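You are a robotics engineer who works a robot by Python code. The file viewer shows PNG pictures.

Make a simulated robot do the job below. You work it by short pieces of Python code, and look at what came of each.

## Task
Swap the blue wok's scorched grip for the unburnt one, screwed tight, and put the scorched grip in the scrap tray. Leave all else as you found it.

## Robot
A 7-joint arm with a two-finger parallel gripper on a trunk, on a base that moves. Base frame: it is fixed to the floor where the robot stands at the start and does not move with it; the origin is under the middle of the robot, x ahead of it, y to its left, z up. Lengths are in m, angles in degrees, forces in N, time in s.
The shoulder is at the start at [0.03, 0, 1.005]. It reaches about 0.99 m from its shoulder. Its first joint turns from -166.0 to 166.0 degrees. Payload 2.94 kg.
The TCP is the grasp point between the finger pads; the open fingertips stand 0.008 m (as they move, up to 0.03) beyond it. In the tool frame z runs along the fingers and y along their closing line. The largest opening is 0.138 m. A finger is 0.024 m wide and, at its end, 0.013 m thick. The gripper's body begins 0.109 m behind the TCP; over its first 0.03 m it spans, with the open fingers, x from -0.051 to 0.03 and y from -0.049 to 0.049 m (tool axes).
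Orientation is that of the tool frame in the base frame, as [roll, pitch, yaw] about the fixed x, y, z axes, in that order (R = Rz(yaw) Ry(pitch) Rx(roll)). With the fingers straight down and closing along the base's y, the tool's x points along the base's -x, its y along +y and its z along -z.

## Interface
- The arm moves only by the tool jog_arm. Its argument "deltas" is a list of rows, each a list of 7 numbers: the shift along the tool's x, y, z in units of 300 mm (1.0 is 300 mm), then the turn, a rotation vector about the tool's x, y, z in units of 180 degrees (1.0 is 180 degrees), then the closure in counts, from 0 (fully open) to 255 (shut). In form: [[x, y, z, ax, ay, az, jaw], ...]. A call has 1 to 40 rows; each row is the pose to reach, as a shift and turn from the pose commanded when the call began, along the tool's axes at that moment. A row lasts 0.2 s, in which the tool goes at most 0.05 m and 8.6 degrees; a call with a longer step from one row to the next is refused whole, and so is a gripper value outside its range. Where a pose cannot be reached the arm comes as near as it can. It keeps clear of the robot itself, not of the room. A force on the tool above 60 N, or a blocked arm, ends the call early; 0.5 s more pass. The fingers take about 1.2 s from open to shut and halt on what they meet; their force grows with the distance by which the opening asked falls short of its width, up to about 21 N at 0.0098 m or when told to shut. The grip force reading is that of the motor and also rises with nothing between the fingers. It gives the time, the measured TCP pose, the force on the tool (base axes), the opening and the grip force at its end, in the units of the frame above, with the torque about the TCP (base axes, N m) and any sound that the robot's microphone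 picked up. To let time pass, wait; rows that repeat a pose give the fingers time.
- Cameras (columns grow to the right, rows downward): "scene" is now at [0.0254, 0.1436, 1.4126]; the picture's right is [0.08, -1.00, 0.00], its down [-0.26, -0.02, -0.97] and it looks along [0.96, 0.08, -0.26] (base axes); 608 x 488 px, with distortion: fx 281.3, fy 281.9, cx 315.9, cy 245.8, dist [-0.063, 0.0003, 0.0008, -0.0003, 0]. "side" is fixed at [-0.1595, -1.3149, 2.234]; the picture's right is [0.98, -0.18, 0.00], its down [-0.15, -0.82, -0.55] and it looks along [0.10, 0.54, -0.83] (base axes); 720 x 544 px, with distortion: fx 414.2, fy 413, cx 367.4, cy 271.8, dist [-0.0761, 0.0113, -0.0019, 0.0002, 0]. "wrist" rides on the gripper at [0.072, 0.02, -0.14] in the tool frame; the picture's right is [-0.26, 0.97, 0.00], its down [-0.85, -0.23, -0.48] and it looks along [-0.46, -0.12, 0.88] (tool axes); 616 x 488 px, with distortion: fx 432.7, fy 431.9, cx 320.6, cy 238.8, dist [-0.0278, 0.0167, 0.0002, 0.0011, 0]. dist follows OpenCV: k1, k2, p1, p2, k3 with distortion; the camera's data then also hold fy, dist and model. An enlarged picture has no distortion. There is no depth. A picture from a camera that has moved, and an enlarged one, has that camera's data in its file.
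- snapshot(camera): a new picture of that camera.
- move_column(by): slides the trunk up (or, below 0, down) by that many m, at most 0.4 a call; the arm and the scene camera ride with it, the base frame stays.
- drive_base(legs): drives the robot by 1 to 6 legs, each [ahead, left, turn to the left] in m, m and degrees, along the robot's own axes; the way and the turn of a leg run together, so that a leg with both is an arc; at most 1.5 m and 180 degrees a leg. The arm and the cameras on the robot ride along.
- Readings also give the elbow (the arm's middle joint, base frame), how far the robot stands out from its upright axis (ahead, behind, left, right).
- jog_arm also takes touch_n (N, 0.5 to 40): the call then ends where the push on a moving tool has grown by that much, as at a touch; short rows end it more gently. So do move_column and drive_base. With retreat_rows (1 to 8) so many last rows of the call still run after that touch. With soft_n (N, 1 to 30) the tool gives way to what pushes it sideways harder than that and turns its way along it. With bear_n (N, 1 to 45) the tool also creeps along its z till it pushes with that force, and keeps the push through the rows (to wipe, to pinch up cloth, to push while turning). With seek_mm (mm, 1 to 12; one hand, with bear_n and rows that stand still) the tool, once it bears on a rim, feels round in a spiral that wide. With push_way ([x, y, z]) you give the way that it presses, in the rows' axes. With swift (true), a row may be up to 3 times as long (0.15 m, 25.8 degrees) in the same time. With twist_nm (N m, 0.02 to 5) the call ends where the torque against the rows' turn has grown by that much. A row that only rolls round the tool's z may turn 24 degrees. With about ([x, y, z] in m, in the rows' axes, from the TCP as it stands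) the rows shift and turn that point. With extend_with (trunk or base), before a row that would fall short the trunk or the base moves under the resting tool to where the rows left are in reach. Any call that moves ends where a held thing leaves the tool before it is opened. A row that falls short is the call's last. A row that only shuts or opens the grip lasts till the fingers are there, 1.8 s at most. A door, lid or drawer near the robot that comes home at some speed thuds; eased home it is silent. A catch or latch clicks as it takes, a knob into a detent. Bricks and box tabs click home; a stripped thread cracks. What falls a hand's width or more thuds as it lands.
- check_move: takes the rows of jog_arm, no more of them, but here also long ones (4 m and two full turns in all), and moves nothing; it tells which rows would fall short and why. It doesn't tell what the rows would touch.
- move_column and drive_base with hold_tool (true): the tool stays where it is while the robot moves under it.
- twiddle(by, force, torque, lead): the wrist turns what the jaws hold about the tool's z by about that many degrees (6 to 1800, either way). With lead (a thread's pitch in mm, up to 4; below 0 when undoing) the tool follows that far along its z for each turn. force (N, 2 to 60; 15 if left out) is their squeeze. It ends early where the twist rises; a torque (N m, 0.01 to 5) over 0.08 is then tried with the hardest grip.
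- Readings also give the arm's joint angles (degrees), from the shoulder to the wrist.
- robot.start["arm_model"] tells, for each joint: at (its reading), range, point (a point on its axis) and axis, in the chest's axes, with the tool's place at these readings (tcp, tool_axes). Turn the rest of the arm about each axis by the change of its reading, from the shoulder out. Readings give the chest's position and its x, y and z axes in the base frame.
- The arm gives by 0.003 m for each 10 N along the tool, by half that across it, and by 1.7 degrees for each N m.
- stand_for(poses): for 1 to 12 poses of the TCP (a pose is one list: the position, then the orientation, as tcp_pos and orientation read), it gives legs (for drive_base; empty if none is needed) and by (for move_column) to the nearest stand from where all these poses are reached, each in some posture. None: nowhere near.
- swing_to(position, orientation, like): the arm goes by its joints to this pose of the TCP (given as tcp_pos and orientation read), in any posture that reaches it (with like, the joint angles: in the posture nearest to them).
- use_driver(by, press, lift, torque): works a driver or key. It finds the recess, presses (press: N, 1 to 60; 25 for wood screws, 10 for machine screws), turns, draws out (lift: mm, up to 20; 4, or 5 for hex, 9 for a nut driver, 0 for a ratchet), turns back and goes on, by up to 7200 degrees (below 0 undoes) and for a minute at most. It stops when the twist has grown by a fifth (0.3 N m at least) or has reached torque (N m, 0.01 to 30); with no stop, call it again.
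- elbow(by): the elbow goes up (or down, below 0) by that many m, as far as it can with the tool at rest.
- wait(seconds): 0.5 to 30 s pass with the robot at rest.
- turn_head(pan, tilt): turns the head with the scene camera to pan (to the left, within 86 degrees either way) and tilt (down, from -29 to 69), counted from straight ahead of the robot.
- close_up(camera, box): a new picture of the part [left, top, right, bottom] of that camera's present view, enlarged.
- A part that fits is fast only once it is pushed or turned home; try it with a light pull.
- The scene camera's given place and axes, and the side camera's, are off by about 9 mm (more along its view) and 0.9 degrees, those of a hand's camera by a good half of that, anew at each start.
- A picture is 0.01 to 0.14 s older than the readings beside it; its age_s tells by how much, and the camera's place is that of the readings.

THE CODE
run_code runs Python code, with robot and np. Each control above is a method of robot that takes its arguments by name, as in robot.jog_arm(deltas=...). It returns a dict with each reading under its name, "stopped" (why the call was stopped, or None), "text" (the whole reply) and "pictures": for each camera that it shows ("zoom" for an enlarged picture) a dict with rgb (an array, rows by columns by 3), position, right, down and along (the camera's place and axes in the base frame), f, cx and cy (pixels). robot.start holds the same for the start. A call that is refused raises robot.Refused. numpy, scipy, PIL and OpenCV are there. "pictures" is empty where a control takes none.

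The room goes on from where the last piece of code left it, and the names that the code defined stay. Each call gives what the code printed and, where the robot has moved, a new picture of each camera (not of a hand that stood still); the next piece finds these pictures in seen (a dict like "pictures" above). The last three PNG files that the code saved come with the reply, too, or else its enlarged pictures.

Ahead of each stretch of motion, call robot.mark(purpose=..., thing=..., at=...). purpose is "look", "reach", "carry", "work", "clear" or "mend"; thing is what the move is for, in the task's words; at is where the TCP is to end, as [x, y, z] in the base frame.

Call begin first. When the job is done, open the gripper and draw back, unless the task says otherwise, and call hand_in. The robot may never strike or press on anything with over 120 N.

Request:
begin()

```text
The code runs in /workdir/runs/start0.
t: 0.0
tcp_pos: [0.3295, -0.2783, 1.1702]
orientation: [-180.0, -0.1, -180.0]
contact_force: [1.3, -0.1, -0.3]
moment: [0.01, 0.01, 0.03]
grip_width: 0.1382
grasp_force: 0.0
joint angles: [19.5, 6.0, -26.3, 76.7, 2.7, 98.0, -45.4]
elbow: [0.087, -0.0369, 1.361]
trunk travel left (down, up): [-0.225, 0.229]
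robot x, y, heading: [-0.003, -0.0016, 0.1]
stands out: [0.381, 0.283, 0.283, 0.372]
chest position: [0.0002, 0.0001, 1.0046]
chest axes: [[1.0, 0.0, 0.0], [0.0, 1.0, 0.0], [0.0, 0.0, 1.0]]
head pan, tilt: [4.7, 14.9]
at 0 s; pictures: scene, wrist, side
```

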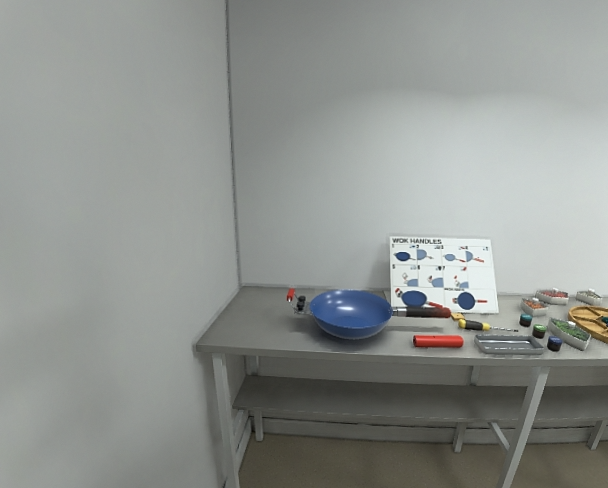

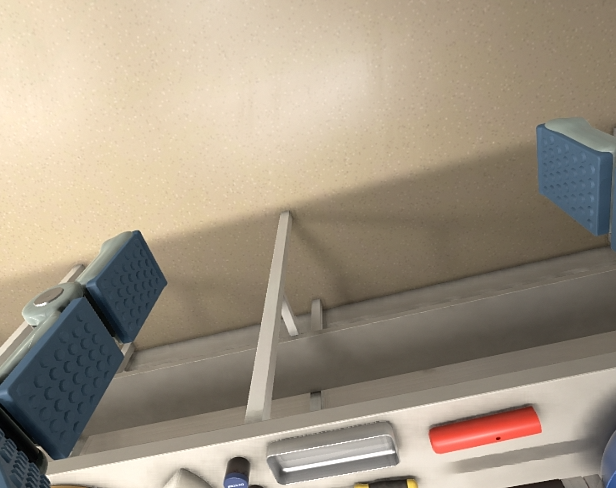

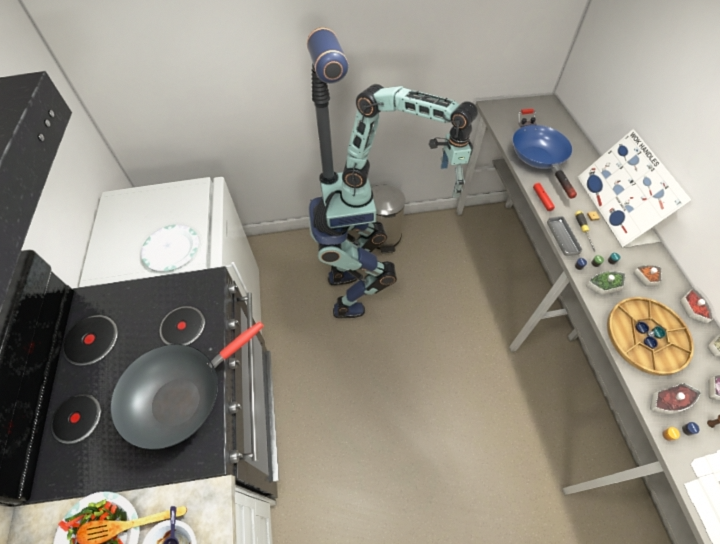

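```python
import numpy as np, cv2
from PIL import Image
print(robot.start.keys())
print(robot.start['arm_model'])
print(robot.start['text'])
def save(p,name): Image.fromarray(p['rgb']).save(name)
for k,p in robot.start['pictures'].items(): print(k,{a:b for a,b in p.items() if a!='rgb'})
r=robot.close_up(camera='scene',box=[380,225,510,325]); save(r['pictures']['zoom'],'a.png')
print({a:b for a,b in r['pictures']['zoom'].items() if a!='rgb'}, r['pictures']['zoom']['rgb'].shape)
r=robot.close_up(camera='scene',box=[380,280,550,370]); save(r['pictures']['zoom'],'b.png')
r=robot.close_up(camera='side',box=[490,90,700,280]); save(r['pictures']['zoom'],'c.png')
```

```text
dict_keys(['stopped', 'text', 't', 'tcp_pos', 'orientation', 'contact_force', 'moment', 'grip_width', 'grasp_force', 'joint angles', 'elbow', 'trunk travel left (down, up)', 'robot x, y, heading', 'stands out', 'chest position', 'chest axes', 'head pan, tilt', 'pictures', 'arm_model'])
{'at': [19.53, 5.97, -26.31, 76.66, 2.68, 97.98, -45.36], 'range': [[-164.0, 164.0], [-84.0, 118.0], [-147.0, 147.0], [2.0, 147.0], [-164.0, 164.0], [-115.0, 115.0], [-172.0, 172.0]], 'point': [[0.03, 0.0, -0.14], [0.03, 0.0, 0.0], [0.0406, -0.0038, 0.1074], [0.0889, -0.037, 0.3549], [0.1647, -0.1114, 0.4042], [0.3303, -0.2791, 0.4373], [0.3303, -0.2791, 0.3673]], 'axis': [[0.0, 0.0, -1.0], [0.3344, 0.9424, 0.0], [0.098, -0.0348, 0.9946], [0.7152, 0.6974, -0.0461], [0.6959, -0.7046, 0.1388], [0.7115, 0.7027, 0.0002], [0.0001, 0.0001, -1.0]], 'slides': [False, False, False, False, False, False, False], 'tcp': [0.3304, -0.2791, 0.1653], 'tool_axes': [[-1.0, 0.0, -0.0001], [0.0, 1.0, 0.0001], [0.0001, 0.0001, -1.0]]}
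t: 0.0
tcp_pos: [0.3295, -0.2783, 1.1702]
orientation: [-180.0, -0.1, -180.0]
contact_force: [1.3, -0.1, -0.3]
moment: [0.01, 0.01, 0.03]
grip_width: 0.1382
grasp_force: 0.0
joint angles: [19.5, 6.0, -26.3, 76.7, 2.7, 98.0, -45.4]
elbow: [0.087, -0.0369, 1.361]
trunk travel left (down, up): [-0.225, 0.229]
robot x, y, heading: [-0.003, -0.0016, 0.1]
stands out: [0.381, 0.283, 0.283, 0.372]
chest position: [0.0002, 0.0001, 1.0046]
chest axes: [[1.0, 0.0, 0.0], [0.0, 1.0, 0.0], [0.0, 0.0, 1.0]]
head pan, tilt: [4.7, 14.9]
scene {'position': array([0.0254, 0.1436, 1.4126]), 'right': array([ 0.0811, -0.9967,  0.    ]), 'down': array([-0.2557, -0.0208, -0.9665]), 'along': array([ 0.9633,  0.0784, -0.2566]), 'f': 281.3, 'cx': 315.9, 'cy': 245.8, 'fy': 281.9, 'dist': array([-0.063 ,  0.0003,  0.0008, -0.0003,  0.    ]), 'model': 'radial', 'age_s': 0.041}
wrist {'position': array([ 0.2585, -0.2599,  1.3097]), 'right': array([ 2.622e-01,  9.650e-01, -5.000e-04]), 'down': array([ 0.8488, -0.2303,  0.4758]), 'along': array([ 0.459 , -0.1252, -0.8795]), 'f': 432.7, 'cx': 320.6, 'cy': 238.8, 'fy': 431.9, 'dist': array([-0.0278,  0.0167,  0.0002,  0.0011,  0.    ]), 'model': 'radial', 'age_s': 0.041}
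side {'position': array([-0.1595, -1.3149,  2.234 ]), 'right': array([ 0.9843, -0.1765,  0.    ]), 'down': array([-0.1471, -0.8204, -0.5525]), 'along': array([ 0.0975,  0.5438, -0.8335]), 'f': 414.2, 'cx': 367.4, 'cy': 271.8, 'fy': 413.0, 'dist': array([-0.0761,  0.0113, -0.0019,  0.0002,  0.    ]), 'model': 'radial', 'age_s': 0.065}
{'position': array([0.0254, 0.1436, 1.4126]), 'right': array([ 0.0811, -0.9967,  0.    ]), 'down': array([-0.2557, -0.0208, -0.9665]), 'along': array([ 0.9633,  0.0784, -0.2566]), 'f': 1244.8, 'cx': -284.8, 'cy': 109.5, 'age_s': 0.041} (486, 608, 3)
at 0 s; pictures: a.png, b.png, c.png
```

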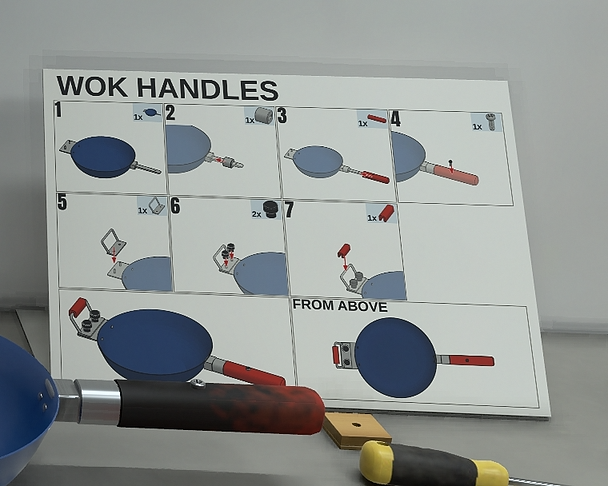

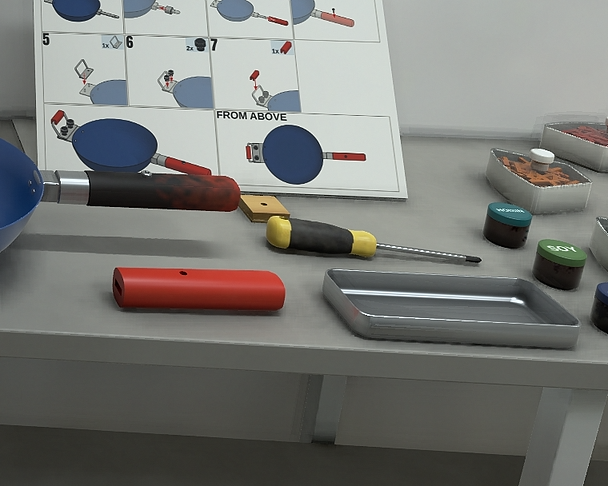

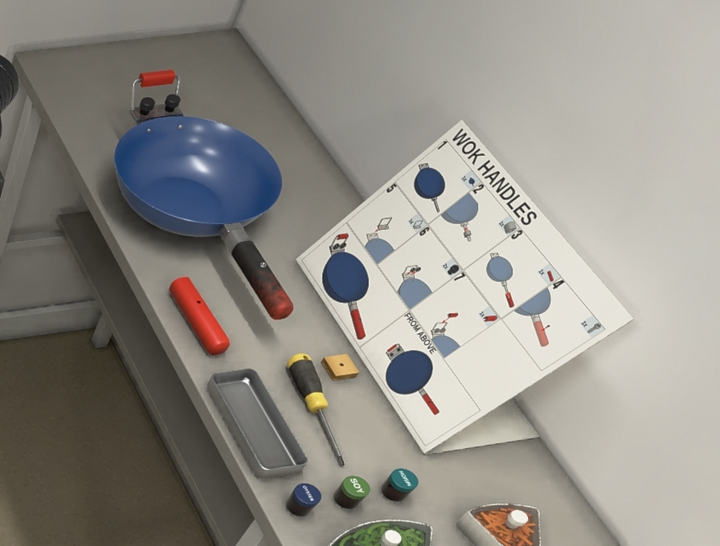

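```python
r=robot.close_up(camera='scene',box=[415,240,495,304]); save(r['pictures']['zoom'],'a.png')
r=robot.close_up(camera='scene',box=[385,290,475,362]); save(r['pictures']['zoom'],'b.png')
r=robot.close_up(camera='side',box=[525,160,615,260]); save(r['pictures']['zoom'],'c.png')
```

```text
at 0 s; pictures: a.png, b.png, c.png
```

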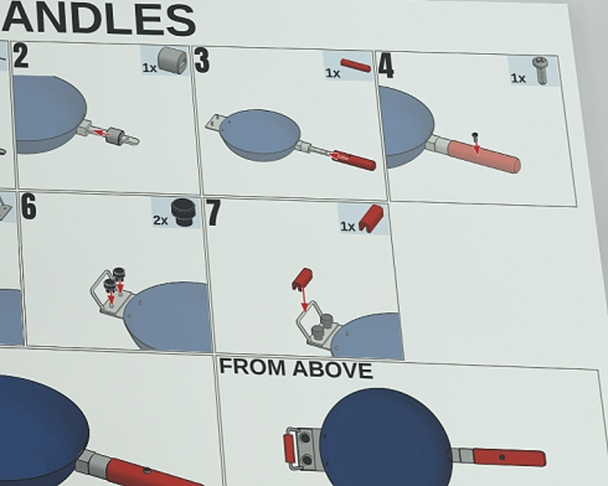

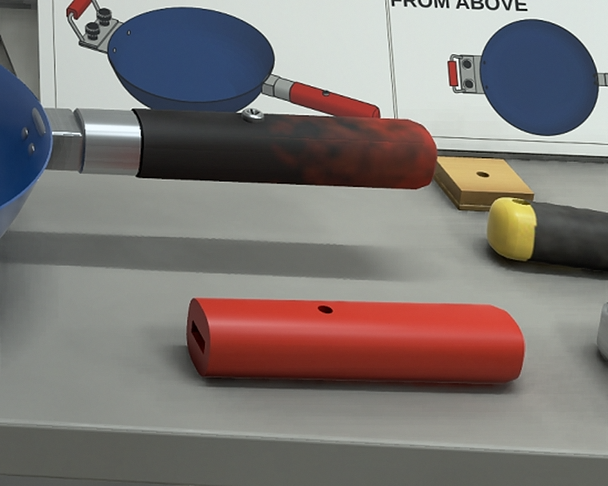

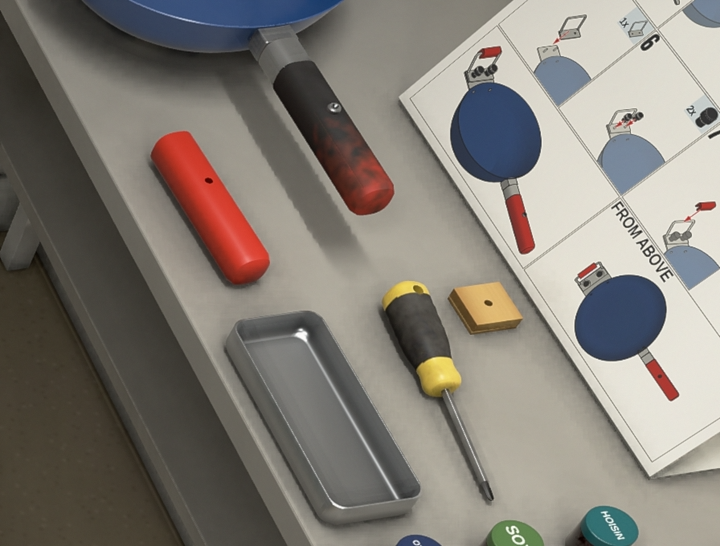

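```python
from scipy.spatial.transform import Rotation as Rot
np.set_printoptions(precision=4,suppress=True,linewidth=150)
def ray(p,u,v):
    fy=p.get('fy',p['f'])
    if 'dist' in p and p['dist'] is not None:
        K=np.array([[p['f'],0,p['cx']],[0,fy,p['cy']],[0,0,1]])
        x,y=cv2.undistortPoints(np.array([[[u,v]]],float),K,np.array(p['dist'],float))[0,0]
    else: x,y=(u-p['cx'])/p['f'],(v-p['cy'])/fy
    d=np.array(p['right'])*x+np.array(p['down'])*y+np.array(p['along'])
    return np.array(p['position']),d/np.linalg.norm(d)
def tri(*obs):
    A=np.zeros((3,3));b=np.zeros(3);rs=[]
    for p,u,v in obs:
        o,d=ray(p,u,v);M=np.eye(3)-np.outer(d,d);A+=M;b+=M@o;rs.append((o,M))
    X=np.linalg.solve(A,b)
    return X,[round(float(np.linalg.norm(M@(X-o))),4) for o,M in rs]
def onz(p,u,v,z):
    o,d=ray(p,u,v);return o+d*(z-o[2])/d[2]
def proj(p,X):
    d=np.array(X)-p['position'];x=d@p['right']/(d@p['along']);y=d@p['down']/(d@p['along'])
    if 'dist' in p:
        k1,k2,p1,p2,k3=p['dist'];r2=x*x+y*y;s=1+k1*r2+k2*r2*r2
        x,y=x*s+2*p1*x*y+p2*(r2+2*x*x),y*s+p1*(r2+2*y*y)+2*p2*x*y
    return np.array([p['f']*x+p['cx'],p.get('fy',p['f'])*y+p['cy']])
def zoom(cam,box,name=None):
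    p=robot.close_up(camera=cam,box=list(box))['pictures']['zoom']
    if name: save(p,name)
    return p
S1=zoom('scene',[385,290,475,362]);D1=zoom('side',[525,160,615,260]);S2=zoom('scene',[380,280,550,370]);D2=zoom('side',[490,90,700,280])
print('screw',tri((S1,253,114),(D1,335,107)))
print('newhole',tri((S1,325,309),(D1,209,180)))
print('blockhole',tri((S1,483,174),(D1,488,302)))
print('tip',tri((S2,481,260),(D1,491,500)))
print('drv hole',tri((S1,520,201),(D1,421,290)))
print('drv neck',tri((S2,376,245),(D1,445,392)))
print('soy',tri((S2,562,250),(D2,354,487)))
print('card corner',tri((S2,407,198),(D2,424,453)))
print('oldend',tri((S1,436,152),(D1,376,204)))
print('newend',tri((S1,524,342),(D1,250,274)))
S0=robot.start['pictures']['scene'];D0=robot.start['pictures']['side'];W0=robot.start['pictures']['wrist']
print('table corner',tri((S0,195,346),(D0,477,101)))
print('table back corner',tri((S0,241,285),(D0,555,93)))
print('newhole w',tri((S1,325,309),(D1,209,180),(W0,498,438)))
```

```text
screw (array([ 0.9383, -0.1577,  0.9615]), [0.0052, 0.0052])
newhole (array([ 0.843 , -0.1701,  0.9063]), [0.0063, 0.0063])
blockhole (array([ 1.0257, -0.3213,  0.8858]), [0.0062, 0.0062])
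tip (array([ 0.9359, -0.5037,  0.8798]), [0.0069, 0.0069])
drv hole (array([ 0.9626, -0.3133,  0.9039]), [0.0063, 0.0063])
drv neck (array([ 0.9458, -0.4032,  0.8863]), [0.0069, 0.0069])
soy (array([ 0.9097, -0.5597,  0.9095]), [0.0061, 0.0061])
card corner (array([ 1.0695, -0.5027,  0.8781]), [0.0066, 0.0066])
oldend (array([ 0.9345, -0.253 ,  0.9459]), [0.0059, 0.0059])
newend (array([ 0.841 , -0.2654,  0.8945]), [0.0065, 0.0065])
table corner (array([0.8192, 0.627 , 0.8404]), [0.0041, 0.0041])
table back corner (array([1.297 , 0.6227, 0.8595]), [0.0035, 0.0035])
newhole w (array([ 0.8426, -0.1659,  0.9074]), [0.0088, 0.0057, 0.0071])
at 0 s; pictures: 009_zoom.png, 010_zoom.png, 011_zoom.png
```

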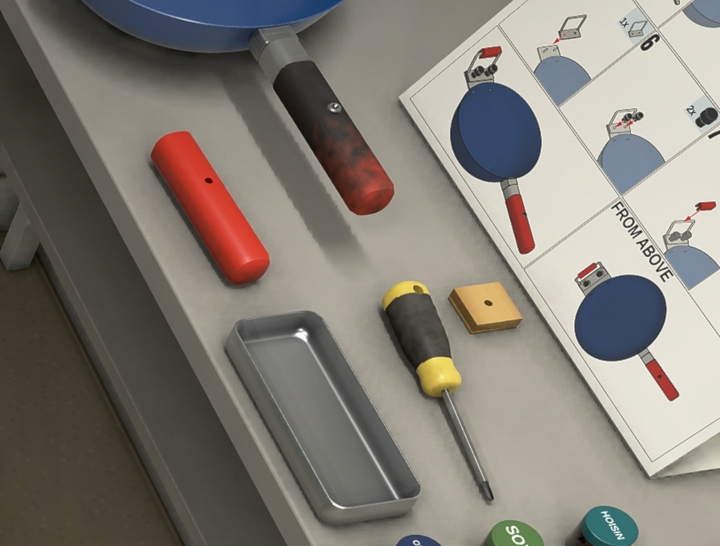

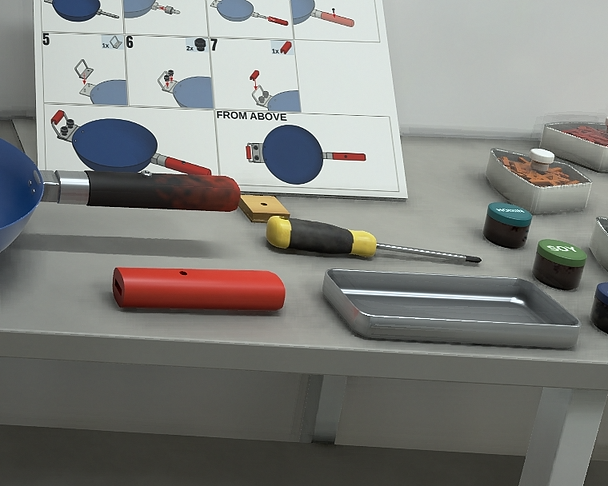

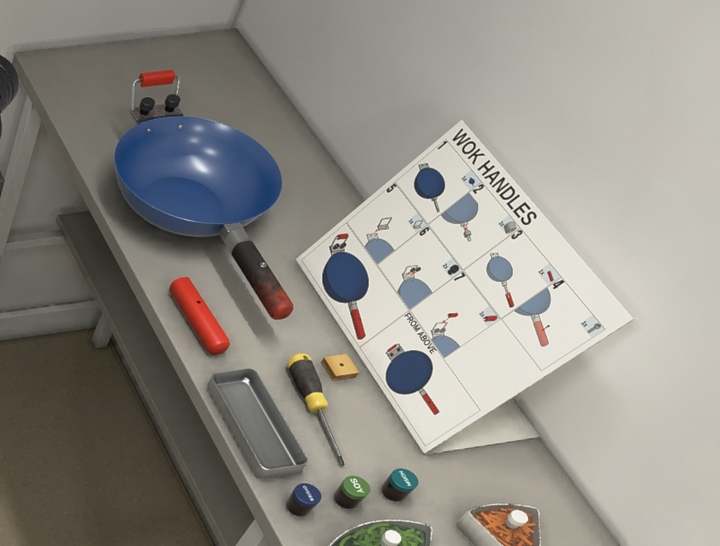

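```python
def ortho(p,z,x0,x1,y0,y1,s=1000):
    # top view: up = +x, left = +y
    xs=np.linspace(x1,x0,int((x1-x0)*s));ys=np.linspace(y1,y0,int((y1-y0)*s))
    X,Y=np.meshgrid(xs,ys,indexing='ij');P=np.stack([X,Y,np.full_like(X,z)],-1).reshape(-1,3)
    uv=proj(p,P);mx=uv[0].reshape(X.shape).astype('f4');my=uv[1].reshape(X.shape).astype('f4')
    im=cv2.remap(p['rgb'],mx,my,cv2.INTER_CUBIC).copy()
    st=0.05 if s<2500 else 0.01
    for x in np.arange(np.ceil(x0/st)*st,x1,st):
        r=int((x1-x)*s);cv2.line(im,(0,r),(8,r),(255,255,0),1);cv2.putText(im,'%.2f'%x,(10,r+4),0,0.35,(255,255,0))
    for y in np.arange(np.ceil(y0/st)*st,y1,st):
        c=int((y1-y)*s);cv2.line(im,(c,0),(c,8),(255,255,0),1);cv2.putText(im,'%.2f'%y,(c-14,20),0,0.3,(255,255,0))
    return im
D3=zoom('side',[460,80,720,340])
Image.fromarray(ortho(D3,0.87,0.7,1.3,-0.7,0.65,900)).save('a.png')
G=zoom('side',[410,90,510,215],'b.png')
B=zoom('side',[330,170,450,330],'c.png')
for a in [(130,340),(215,455),(30,185)]: print(onz(D1,*a,0.87))
print(tri((S0,350,320),(D0,541,150)))
print('bin',onz(D0,385,195,0.35),onz(D0,388,245,0.0))
print('feet',onz(D0,365,312,0),onz(D0,335,312,0),'knee',onz(D0,395,275,0.35),'leg',onz(D0,512,349,0),onz(D0,460,213,0))
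```

```text
[ 0.7406 -0.2906  0.87  ]
[ 0.76   -0.4138  0.87  ]
[ 0.7241 -0.111   0.87  ]
(array([0.95  , 0.0983, 0.901 ]), [0.0107, 0.0107])
bin [0.2706 0.4621 0.35  ] [0.2774 0.3327 0.    ]
feet [ 0.0355 -0.1445  0.    ] [-0.1443 -0.1125  0.    ] knee [ 0.2047 -0.1328  0.35  ] leg [ 0.8347 -0.539   0.    ] [0.846  0.5249 0.    ]
at 0 s; pictures: a.png, b.png, c.png
```

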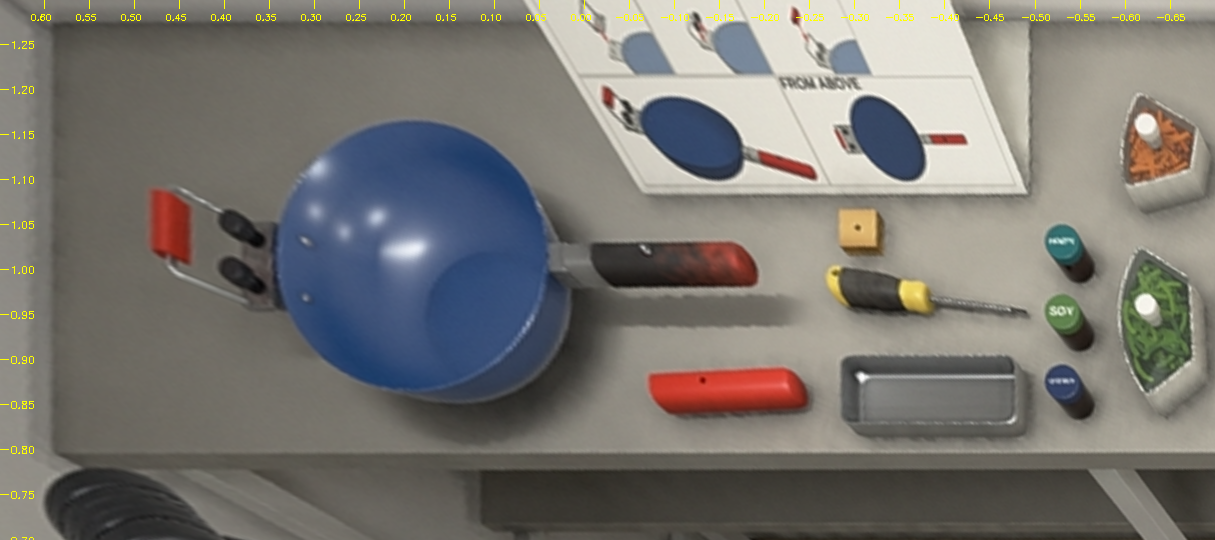

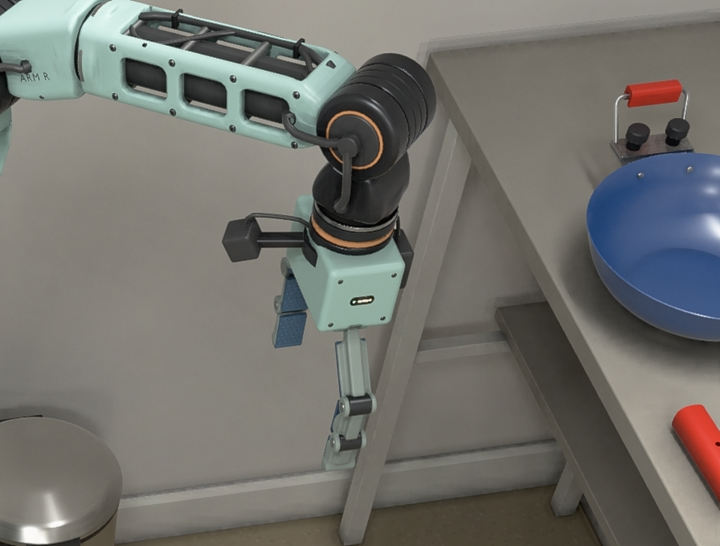

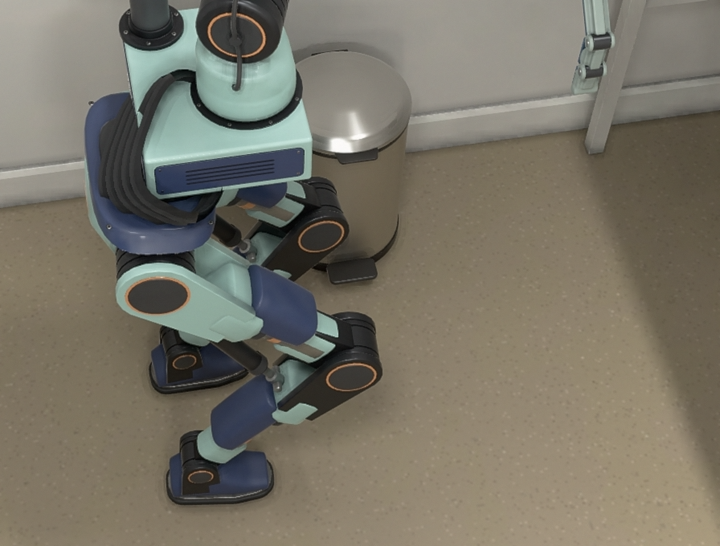

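```python
AM=robot.start['arm_model']
q0=np.array(AM['at']);PT=np.array(AM['point']);AX=np.array(AM['axis']);AX/=np.linalg.norm(AX,axis=1)[:,None];RG=np.array(AM['range'])
R0=np.array(AM['tool_axes']).T;T0=np.array(AM['tcp'])
def fk(q,full=False):
    R=np.eye(3);t=np.zeros(3);pts=[];axs=[]
    for i in range(7):
        pts.append(R@PT[i]+t);axs.append(R@AX[i])
        Ri=Rot.from_rotvec(AX[i]*np.radians(q[i]-q0[i])).as_matrix()
        t=t+R@(PT[i]-Ri@PT[i]);R=R@Ri
    if full: return R@T0+t,R@R0,np.array(pts),np.array(axs)
    return R@T0+t,R@R0
def ik(p,R,q,it=60,w=None):
    q=np.array(q,float)
    for k in range(it):
        t,Rc,pts,axs=fk(q,True)
        e=np.r_[p-t,0.3*Rot.from_matrix(R@Rc.T).as_rotvec()]
        if np.linalg.norm(e)<1e-4:break
        J=np.r_[np.cross(axs,t-pts).T,0.3*axs.T]
        m=np.minimum(q-RG[:,0],RG[:,1]-q);W=np.diag(np.clip(m/25,0.03,1))
        dq=W@J.T@np.linalg.solve(J@W@J.T+1e-4*np.eye(6),e)
        dq*=min(1,0.3/np.abs(dq).max())
        q=np.clip(q+np.degrees(dq),RG[:,0],RG[:,1])
    return q,np.linalg.norm(e)
def Rxz(x,z):
    z=np.array(z,float);z/=np.linalg.norm(z);x=np.array(x,float);x-=z*(x@z);x/=np.linalg.norm(x)
    return np.c_[x,np.cross(z,x),z]
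def Rdown(a): return Rxz([np.cos(np.radians(a)),np.sin(np.radians(a)),0],[0,0,-1])
def Rhor(a,pitch=0):
    a=np.radians(a);p=np.radians(pitch);return Rxz([0,0,1],[np.cos(a)*np.cos(p),np.sin(a)*np.cos(p),-np.sin(p)])
def eul(R): return Rot.from_matrix(R).as_euler('xyz',degrees=True)
def R_of(e): return Rot.from_euler('xyz',e,degrees=True).as_matrix()
print(fk(np.zeros(7),True))
def pathik(poses,chest,q,hd=0,n=12):
    Rc=Rot.from_euler('z',hd,degrees=True).as_matrix();out=[]
    t,R=fk(q);t=Rc@t+chest;R=Rc@R
    for name,p,Rg in poses:
        rv=Rot.from_matrix(Rg@R.T).as_rotvec();worst=0
        for s in np.linspace(0,1,n+1)[1:]:
            q,e=ik(Rc.T@(t+(np.array(p)-t)*s-chest),Rc.T@Rot.from_rotvec(rv*s).as_matrix()@R,q);worst=max(worst,e)
        t=np.array(p);R=Rg
        print('%-10s'%name,np.round(q),'err %.3f'%worst,'elbow',np.round(Rc@fk(q,True)[2][3]+chest,2))
    return q
poses=[('drv',[0.955,-0.35,0.885],Rdown(-98)),('up',[0.9,-0.25,1.03],Rdown(-60)),('park',[0.80,-0.05,0.885],Rdown(0)),('mid',[0.76,-0.05,0.96],Rhor(0,45)),('hor',[0.75,-0.05,0.885],Rhor(0)),('hor2',[0.79,-0.05,0.885],Rhor(0)),('back',[0.71,-0.05,0.92],Rhor(0)),('mid',[0.8,-0.1,1.15],Rhor(0,45)),('screw',[0.938,-0.155,1.15],Rdown(-60)),('s2',[0.938,-0.155,0.96],Rdown(-90)),('block',[1.03,-0.32,0.89],Rdown(-90)),('new',[0.843,-0.2,0.885],Rdown(-90))]
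for ch in [(0.38,-0.25,1.0),(0.38,-0.40,1.0),(0.40,-0.45,1.1),(0.38,-0.35,1.15)]:
    print(ch);pathik(poses,np.array(ch),q0)
print(robot.stand_for(poses=[list(map(float,list(p)+list(eul(R)))) for n,p,R in poses])['text'])
```

```text
(array([ 0.0298, -0.0001,  0.982 ]), array([[ 1.    ,  0.0001, -0.0001],
       [-0.0001,  1.    , -0.0002],
       [ 0.0001,  0.0002,  1.    ]]), array([[ 0.03  ,  0.    , -0.14  ],
       [ 0.03  ,  0.    , -0.    ],
       [ 0.03  , -0.    ,  0.108 ],
       [ 0.0641, -0.0001,  0.36  ],
       [ 0.03  , -0.    ,  0.472 ],
       [ 0.0299, -0.    ,  0.71  ],
       [ 0.0299, -0.0001,  0.78  ]]), array([[ 0.    ,  0.    , -1.    ],
       [ 0.0001,  1.    ,  0.    ],
       [-0.    , -0.    ,  1.    ],
       [ 0.0001,  1.    , -0.    ],
       [-0.    , -0.0001,  1.    ],
       [ 0.0001,  1.    ,  0.0001],
       [-0.0001, -0.0002,  1.    ]]))
(0.38, -0.25, 1.0)
drv        [  7.  33.  -5.  83.   3.  64. -94.] err 0.000 elbow [ 0.63 -0.28  1.28]
up         [   3.   17.    4.   83.   -1.   79. -119.] err 0.000 elbow [ 0.55 -0.26  1.33]
park       [ -10.   17.   20.  110.   -7.   54. -146.] err 0.000 elbow [ 0.54 -0.21  1.33]
mid        [-15. -12.  34. 142. -60.  30. -82.] err 0.000 elbow [ 0.36 -0.24  1.36]
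hor        [ -44.   50.   25.  147. -115.  115.    8.] err 0.075 elbow [ 0.61 -0.04  1.21]
hor2       [ -33.   49.   26.  147. -126.  115.    0.] err 0.031 elbow [ 0.65 -0.08  1.21]
back       [ -46.   43.   34.  147. -103.  115.    7.] err 0.059 elbow [ 0.58 -0.04  1.24]
mid        [ 44.  56. 137. 118. -83. 106. -96.] err 0.087 elbow [ 0.63 -0.43  1.22]
screw      [ 18.  44.  80.  45. -49. 115. -88.] err 0.000 elbow [ 0.66 -0.3   1.25]
s2         [ 34.  62.  94.  81. -63.  97. -40.] err 0.000 elbow [ 0.69 -0.4   1.17]
block      [ 38.  71.  87.  62. -72.  96. -66.] err 0.000 elbow [ 0.7  -0.43  1.11]
new        [ 52.  65.  97. 110. -64.  87. -31.] err 0.000 elbow [ 0.64 -0.48  1.16]
(0.38, -0.4, 1.0)
drv        [ -5.  32.   0.  85.  -0.  63. -77.] err 0.000 elbow [ 0.63 -0.38  1.29]
up         [ -10.   21.   10.   78.   -4.   81. -100.] err 0.000 elbow [ 0.57 -0.37  1.32]
park       [ -24.   31.   25.   91.  -14.   62. -128.] err 0.000 elbow [ 0.6  -0.3   1.29]
mid        [-50.  10.  17. 120. -63.  50. -70.] err 0.000 elbow [ 0.46 -0.32  1.35]
hor        [ -71.   46.    9.  128. -104.   94.   -8.] err 0.000 elbow [ 0.5  -0.13  1.23]
hor2       [ -68.   46.    6.  126. -109.   91.   -9.] err 0.000 elbow [ 0.51 -0.14  1.23]
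back       [-74.  40.  12. 130. -98.  96. -11.] err 0.000 elbow [ 0.47 -0.15  1.26]
mid        [ -52.   -4.    5.  103.  -42.   60. -109.] err 0.000 elbow [ 0.41 -0.39  1.36]
screw      [-25.  46.  -0.  16.   0. 115. -95.] err 0.017 elbow [ 0.67 -0.28  1.23]
s2         [-28.  35.  -5.  68.   3.  77. -67.] err 0.000 elbow [ 0.62 -0.29  1.28]
block      [-11.  45.  -6.  61.   5.  74. -85.] err 0.000 elbow [ 0.69 -0.35  1.23]
new        [-28.  22.  -5. 102.   2.  57. -67.] err 0.000 elbow [ 0.56 -0.32  1.32]
(0.4, -0.45, 1.1)
drv        [ -9.  38.   2.  93.  -2.  49. -70.] err 0.000 elbow [ 0.68 -0.41  1.36]
up         [-13.  25.  13.  90.  -6.  66. -92.] err 0.000 elbow [ 0.6  -0.4   1.41]
park       [ -30.   42.   26.   91.  -21.   52. -117.] err 0.000 elbow [ 0.65 -0.31  1.35]
mid        [-70.  25.   1. 118. -70.  46. -53.] err 0.000 elbow [ 0.49 -0.28  1.41]
hor        [-91.  64.  -9. 111. -92.  82.  -5.] err 0.000 elbow [ 0.43 -0.11  1.23]
hor2       [-88.  65. -11. 110. -96.  79.  -5.] err 0.000 elbow [ 0.45 -0.11  1.22]
back       [-95.  58.  -7. 115. -88.  85.  -7.] err 0.000 elbow [ 0.41 -0.13  1.26]
mid        [-70.   4.  -8. 110. -50.  54. -90.] err 0.000 elbow [ 0.45 -0.4   1.46]
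screw      [-37.  37. -15.  51.   9.  93. -94.] err 0.000 elbow [ 0.63 -0.31  1.37]
s2         [-42.  41. -20.  76.  14.  65. -69.] err 0.000 elbow [ 0.63 -0.28  1.35]
block      [-23.  51. -19.  71.  17.  61. -88.] err 0.000 elbow [ 0.71 -0.34  1.3 ]
new        [-46.  33. -19. 105.  15.  44. -71.] err 0.000 elbow [ 0.59 -0.3   1.38]
(0.38, -0.35, 1.15)
drv        [ -0.  44.  -0.  91.   0.  44. -82.] err 0.000 elbow [ 0.69 -0.35  1.38]
up         [  -4.   26.   10.   97.   -5.   58. -104.] err 0.000 elbow [ 0.6  -0.33  1.46]
park       [ -21.   40.   22.  104.  -22.   40. -125.] err 0.000 elbow [ 0.65 -0.25  1.4 ]
mid        [-85.  26. -25. 134. -91.  29. -31.] err 0.000 elbow [ 0.44 -0.17  1.46]
hor        [-99.  75. -19. 122. -91.  71.  15.] err 0.000 elbow [0.36 0.   1.21]
hor2       [-96.  76. -23. 120. -96.  69.  16.] err 0.000 elbow [0.39 0.01 1.21]
back       [-104.   68.  -17.  127.  -87.   73.   12.] err 0.000 elbow [ 0.34 -0.01  1.25]
mid        [-89.  -5. -36. 128. -62.  43. -85.] err 0.000 elbow [ 0.43 -0.35  1.51]
screw      [ -44.   35.  -41.   69.   23.   84. -114.] err 0.000 elbow [ 0.59 -0.21  1.43]
s2         [-47.  47. -42.  85.  34.  61. -93.] err 0.000 elbow [ 0.62 -0.16  1.38]
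block      [ -23.   60.  -38.   70.   38.   62. -108.] err 0.000 elbow [ 0.72 -0.24  1.3 ]
new        [ -50.   42.  -39.  111.   39.   41. -103.] err 0.000 elbow [ 0.59 -0.17  1.4 ]
solution.py:74: UserWarning: Gimbal lock detected. Setting third angle to zero since it is not possible to uniquely determine all angles.
legs: [[0.45, -0.3, 0.0]]
by: 0.1
at 0 s; pictures: scene, wrist, side
```

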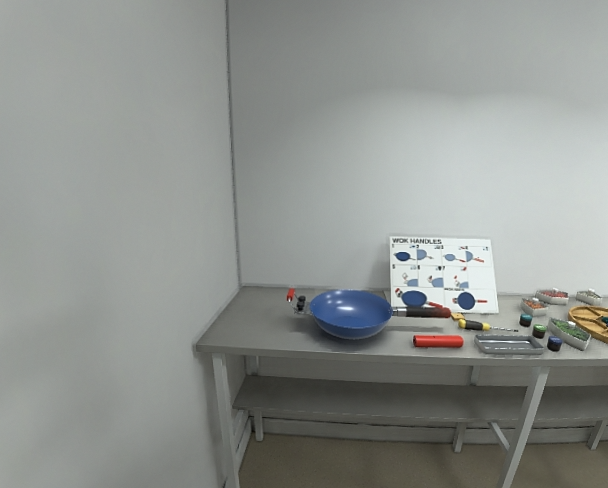

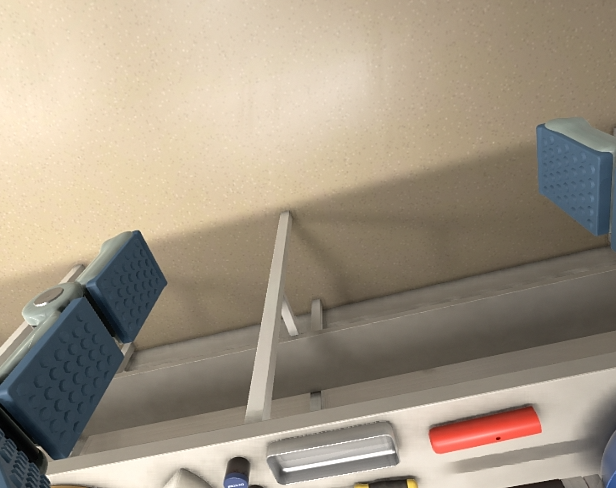

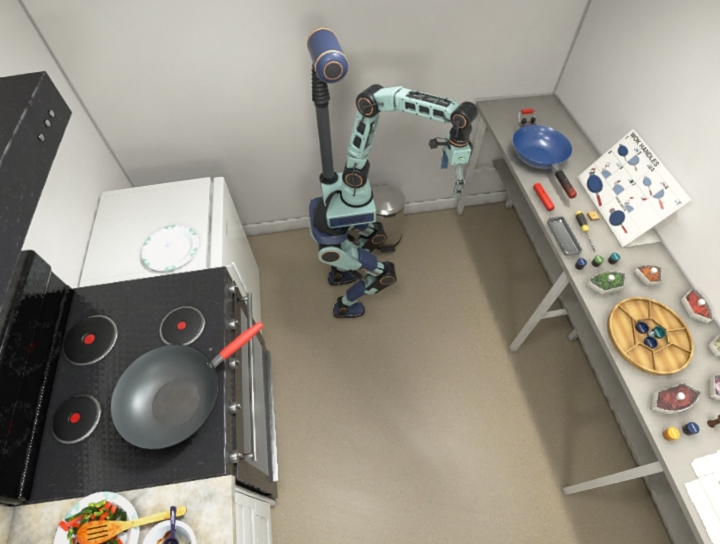

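```python
import warnings;warnings.filterwarnings('ignore')
pathik(poses,np.array([0.42,-0.42,1.105]),q0,hd=20)
ST={}
def upd(r,show=True):
    global ST
    if 'tcp_pos' in r: ST=r
    if show: print({k:r.get(k) for k in ['stopped','t','tcp_pos','orientation','contact_force','moment','grip_width','grasp_force','joint angles']})
    return r
robot.mark(purpose='reach',thing='screwdriver',at=[0.83,-0.56,1.27])
r=robot.drive_base(legs=[[0.345,-0.488,20]]);print(r['text'])
r=robot.move_column(by=0.1)
r=upd(robot.turn_head(pan=-10,tilt=42));print(r['text'])
```

```text
drv        [  8.  36.  -7.  99.   5.  46. -79.] err 0.000 elbow [ 0.68 -0.37  1.38]
up         [   3.   20.    3.   98.   -1.   63. -100.] err 0.000 elbow [ 0.59 -0.36  1.43]
park       [ -13.   36.   17.  101.  -14.   46. -123.] err 0.000 elbow [ 0.64 -0.27  1.38]
mid        [-61.  21. -11. 126. -71.  41. -49.] err 0.000 elbow [ 0.48 -0.25  1.43]
hor        [-80.  65. -15. 118. -87.  76.   2.] err 0.000 elbow [ 0.4  -0.07  1.23]
hor2       [-77.  66. -18. 117. -91.  73.   3.] err 0.000 elbow [ 0.42 -0.07  1.22]
back       [-84.  59. -13. 122. -82.  79.  -2.] err 0.000 elbow [ 0.38 -0.09  1.26]
mid        [-66.  -3. -22. 119. -53.  54. -88.] err 0.000 elbow [ 0.46 -0.4   1.47]
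screw      [ -27.   31.  -34.   65.   17.   89. -103.] err 0.000 elbow [ 0.61 -0.27  1.4 ]
s2         [-32.  40. -36.  86.  25.  63. -80.] err 0.000 elbow [ 0.62 -0.23  1.36]
block      [  -9.   50.  -33.   79.   29.   60. -100.] err 0.000 elbow [ 0.71 -0.28  1.31]
new        [-37.  33. -35. 113.  27.  43. -85.] err 0.000 elbow [ 0.58 -0.24  1.39]
t: 4.7
tcp_pos: [0.8214, -0.5836, 1.1694]
orientation: [-180.0, -0.1, -160.8]
contact_force: [0.9, -1.1, -0.2]
moment: [0.02, 0.03, 0.01]
grip_width: 0.1382
grasp_force: 0.0
joint angles: [19.5, 6.0, -26.3, 76.6, 2.7, 98.0, -45.4]
elbow: [0.513, -0.4362, 1.3609]
trunk travel left (down, up): [-0.225, 0.229]
robot x, y, heading: [0.4168, -0.43, 19.4]
stands out: [0.382, 0.283, 0.283, 0.373]
chest position: [0.4177, -0.4294, 1.0045]
chest axes: [[0.9437, 0.3307, -0.0005], [-0.3307, 0.9437, 0.0004], [0.0006, -0.0002, 1.0]]
head pan, tilt: [4.6, 14.9]
{'stopped': None, 't': 7.8, 'tcp_pos': [0.8211, -0.5833, 1.2693], 'orientation': [-180.0, -0.1, -160.8], 'contact_force': [0.8, 0.2, 0.5], 'moment': [0.01, -0.02, -0.01], 'grip_width': 0.1382, 'grasp_force': 0.0, 'joint angles': [19.8, 5.9, -26.0, 76.6, 2.6, 98.0, -45.3]}
t: 7.8
tcp_pos: [0.8211, -0.5833, 1.2693]
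orientation: [-180.0, -0.1, -160.8]
contact_force: [0.8, 0.2, 0.5]
moment: [0.01, -0.02, -0.01]
grip_width: 0.1382
grasp_force: 0.0
joint angles: [19.8, 5.9, -26.0, 76.6, 2.6, 98.0, -45.3]
elbow: [0.5151, -0.4344, 1.4568]
trunk travel left (down, up): [-0.325, 0.129]
robot x, y, heading: [0.4165, -0.4299, 19.4]
stands out: [0.381, 0.283, 0.283, 0.372]
chest position: [0.4176, -0.4295, 1.1038]
chest axes: [[0.9438, 0.3305, 0.0], [-0.3305, 0.9438, 0.0], [0.0, 0.0, 1.0]]
head pan, tilt: [-10.0, 42.0]
at 8 s; pictures: scene, wrist, side
```

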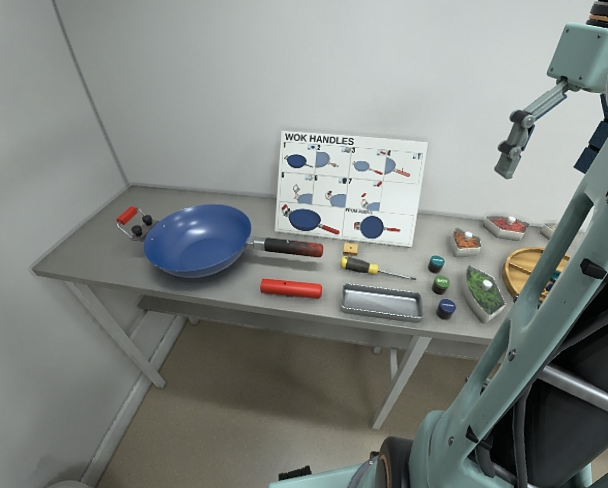

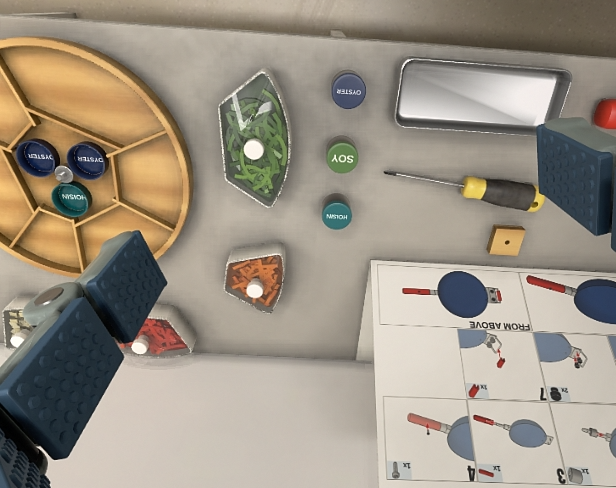

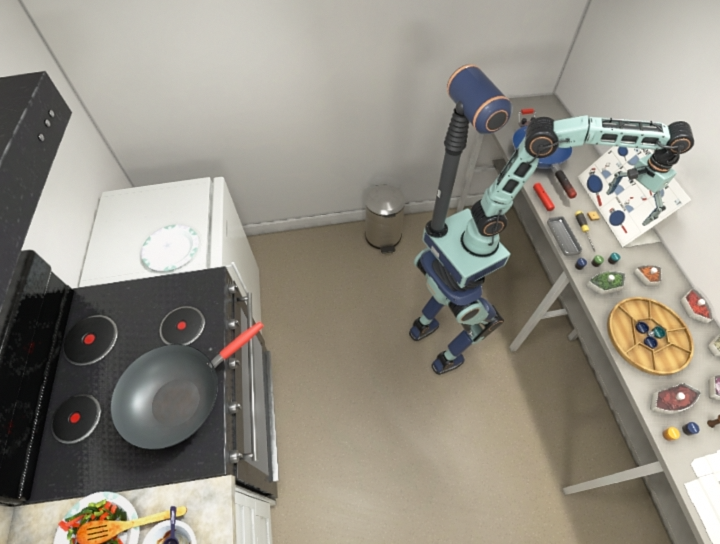

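```python
V={}  # name -> (picture, camera, tcp pose)
def pose(): return np.array(ST['tcp_pos']),R_of(ST['orientation'])
def Z(name,cam,box,file=None):
    p=zoom(cam,box,file);V[name]=(p,cam,pose());return p
def keep(name,cam): V[name]=(seen[cam],cam,pose())
V['S1']=(S1,'scene',None);V['S2']=(S2,'scene',None);V['D1']=(D1,'side',None);V['D2']=(D2,'side',None)
keep('w1','wrist');keep('s1','scene')
Z('s1a','scene',[240,220,340,305],'a.png')
Z('s1b','scene',[330,235,435,325],'b.png')
Z('w1a','wrist',[370,120,570,280],'c.png')
```

```text
at 8 s; pictures: a.png, b.png, c.png
```

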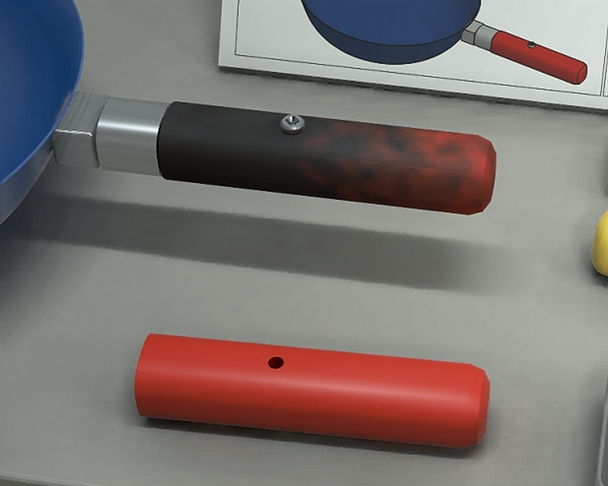

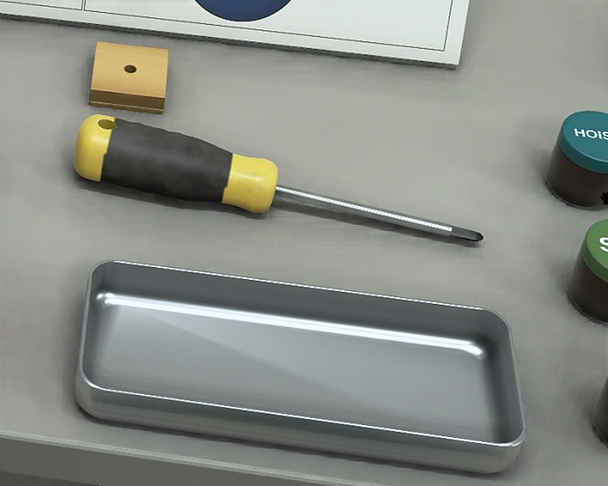

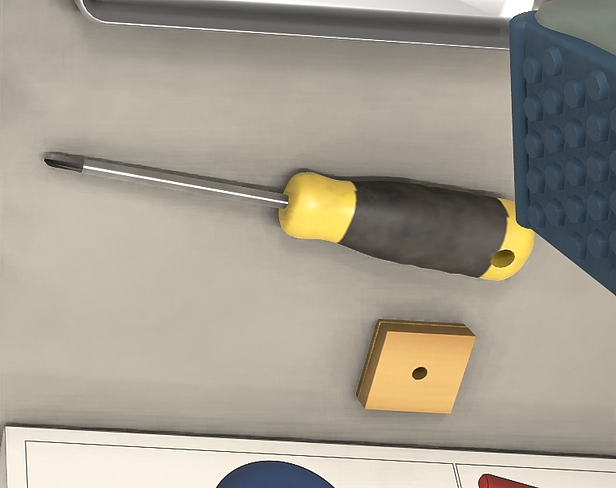

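```python
P=lambda n:V[n][0]
print('tip',tri((P('s1b'),483,238),(P('w1a'),45,158)))
print('neck',tri((P('s1b'),277,189),(P('w1a'),288,201)))
print('drvhole',tri((P('s1b'),107,124),(P('w1a'),503,258)))
print('blockhole',tri((P('s1b'),130,69),(P('w1a'),420,373)))
print('card',tri((P('s1b'),459,66),(P('w1a'),6,427)))
print('screw',tri((P('s1a'),292,121),(S1,253,113)),tri((P('s1a'),292,121),(D1,335,107)))
print('newhole',tri((P('s1a'),276,362),(S1,325,309)),tri((P('s1a'),276,362),(D1,209,180)))
print('blockhole',tri((P('s1b'),130,69),(S1,483,174)))
Image.fromarray(ortho(P('s1'),0.87,0.7,1.3,-0.7,0.65,900)).save('a.png')
```

```text
tip (array([ 0.9208, -0.4984,  0.8978]), [0.0004, 0.0004])
neck (array([ 0.9302, -0.3966,  0.9049]), [0.0005, 0.0005])
drvhole (array([ 0.9432, -0.3088,  0.9223]), [0.0023, 0.0023])
blockhole (array([ 1.0079, -0.3176,  0.9034]), [0.0024, 0.0024])
card (array([ 1.0498, -0.498 ,  0.8979]), [0.0005, 0.0005])
screw (array([ 0.9271, -0.1521,  0.9694]), [0.0072, 0.0072]) (array([ 0.9549, -0.1416,  0.9513]), [0.0012, 0.0012])
newhole (array([ 0.8307, -0.1641,  0.9134]), [0.0064, 0.0064]) (array([ 0.8581, -0.1532,  0.8921]), [0.0024, 0.0024])
blockhole (array([ 1.0224, -0.3191,  0.8863]), [0.0056, 0.0056])
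at 8 s; pictures: a.png
```

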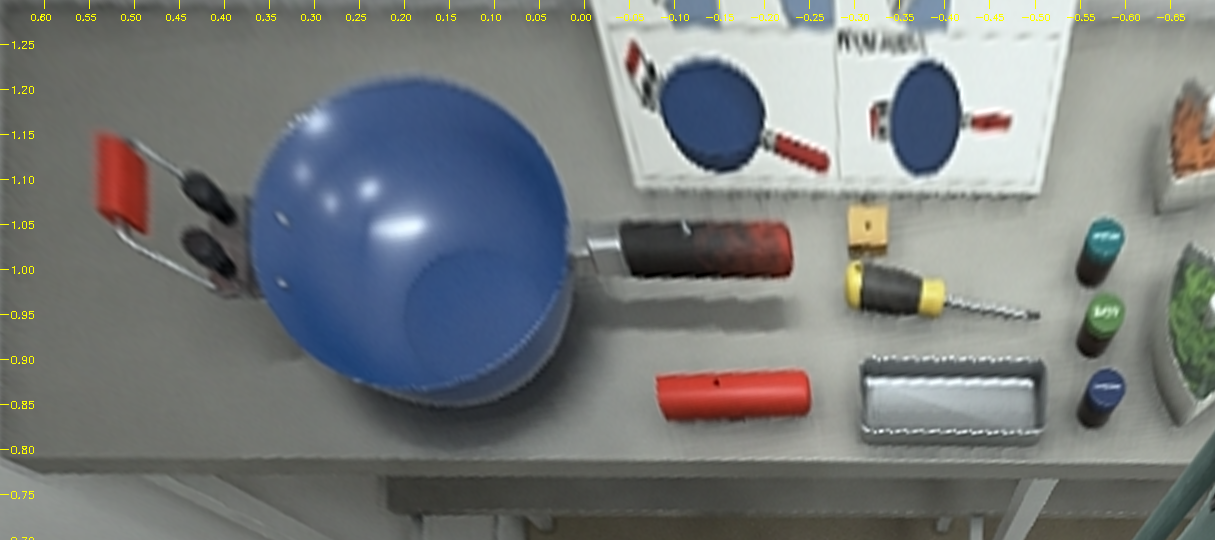

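```python
from scipy.spatial.transform import Slerp
CMD={'p':None,'R':None,'jaw':0}
def sync():
    CMD['p'],CMD['R']=pose()
sync()
def plan(wps,jaw=None,v=0.04,w=7.5,blend=0.25,jaw_from=0.0,jaw_to=1.0,hold=0):
    """wps: list of (p,R). Smooth path with rounded corners, eased in and out."""
    ps=[CMD['p']]+[np.array(p,float) for p,_ in wps];Rs=[CMD['R']]
    for _,R in wps: Rs.append(Rs[-1] if R is None else R)
    L=[max(np.linalg.norm(ps[i+1]-ps[i])/v,np.degrees(Rot.from_matrix(Rs[i].T@Rs[i+1]).magnitude())/w,1e-3) for i in range(len(wps))]
    s=np.r_[0,np.cumsum(L)];sl=Slerp(s,Rot.from_matrix(np.array(Rs)));ps=np.array(ps)
    tot=s[-1];ramp=min(2.0,max(tot,1));n=int(np.ceil(tot+ramp));tt=np.linspace(0,n,400*n+1)
    vel=np.minimum(1,np.minimum(tt,n-tt)/ramp);u=np.cumsum(vel);u=u/u[-1]*tot;us=u[400::400]
    out=[]
    for k,x in enumerate(us):
        h=min(blend*4,x,tot-x) if len(wps)>1 else 0
        xs=np.clip(np.linspace(x-h,x+h,9),0,tot)
        p=np.array([np.interp(xs,s,ps[:,j]).mean() for j in range(3)]);R=sl(xs).mean().as_matrix()
        f=np.clip(((k+1)/n-jaw_from)/(jaw_to-jaw_from),0,1)
        j=CMD['jaw'] if jaw is None else CMD['jaw']+(jaw-CMD['jaw'])*f
        out.append((p,R,j))
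    return out+[out[-1]]*hold
def rows_of(path):
    return [[float(a) for a in list(CMD['R'].T@(p-CMD['p'])/0.3)+list(Rot.from_matrix(CMD['R'].T@R).as_rotvec()/np.pi)]+[int(round(j))] for p,R,j in path]
def run(path,show=True,**kw):
    r=upd(robot.jog_arm(deltas=rows_of(path),**kw),show)
    CMD['jaw']=int(round(path[-1][2]))
    p,R=pose()
    e=np.linalg.norm(p-path[-1][0]);a=np.degrees(Rot.from_matrix(R.T@path[-1][1]).magnitude())
    if r['stopped'] or any(k in kw for k in('bear_n','soft_n','seek_mm')) or e>0.006: sync()
    else: CMD['p'],CMD['R']=path[-1][0],path[-1][1]
    if show: print('off',p-path[-1][0],round(a,2),[l for l in r['text'].split('\n') if l.split(':')[0] not in ('t','tcp_pos','orientation','contact_force','moment','grip_width','grasp_force','joint angles','elbow','trunk travel left (down, up)','robot x, y, heading','stands out','chest position','chest axes','head pan, tilt')])
    return r
def go(wps,jaw=None,v=0.04,w=7.5,blend=0.25,jaw_from=0.0,jaw_to=1.0,hold=0,**kw):
    return run(plan(wps,jaw,v,w,blend,jaw_from,jaw_to,hold),**kw)
def chk(path): print(robot.check_move(deltas=rows_of(path))['text'])
pa=plan([([0.925,-0.365,1.09],Rdown(-96))],jaw=110);print(len(pa));chk(pa)
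robot.mark(purpose='reach',thing='screwdriver',at=[0.945,-0.35,0.895])
r=run(pa)
```

```text
11
every row is in reach
{'stopped': None, 't': 10.4, 'tcp_pos': [0.9234, -0.3634, 1.0919], 'orientation': [-179.8, -0.2, -95.9], 'contact_force': [-0.4, -0.6, 0.1], 'moment': [0.03, 0.01, -0.03], 'grip_width': 0.0786, 'grasp_force': 0.0, 'joint angles': [6.0, 17.1, -8.2, 90.9, 2.3, 72.0, -79.3]}
off [-0.0016  0.0016  0.0019] 0.3 ["joints allow a turn about the tool's z of: [300.0, -100.0]"]
at 10 s; pictures: scene, wrist, side
```

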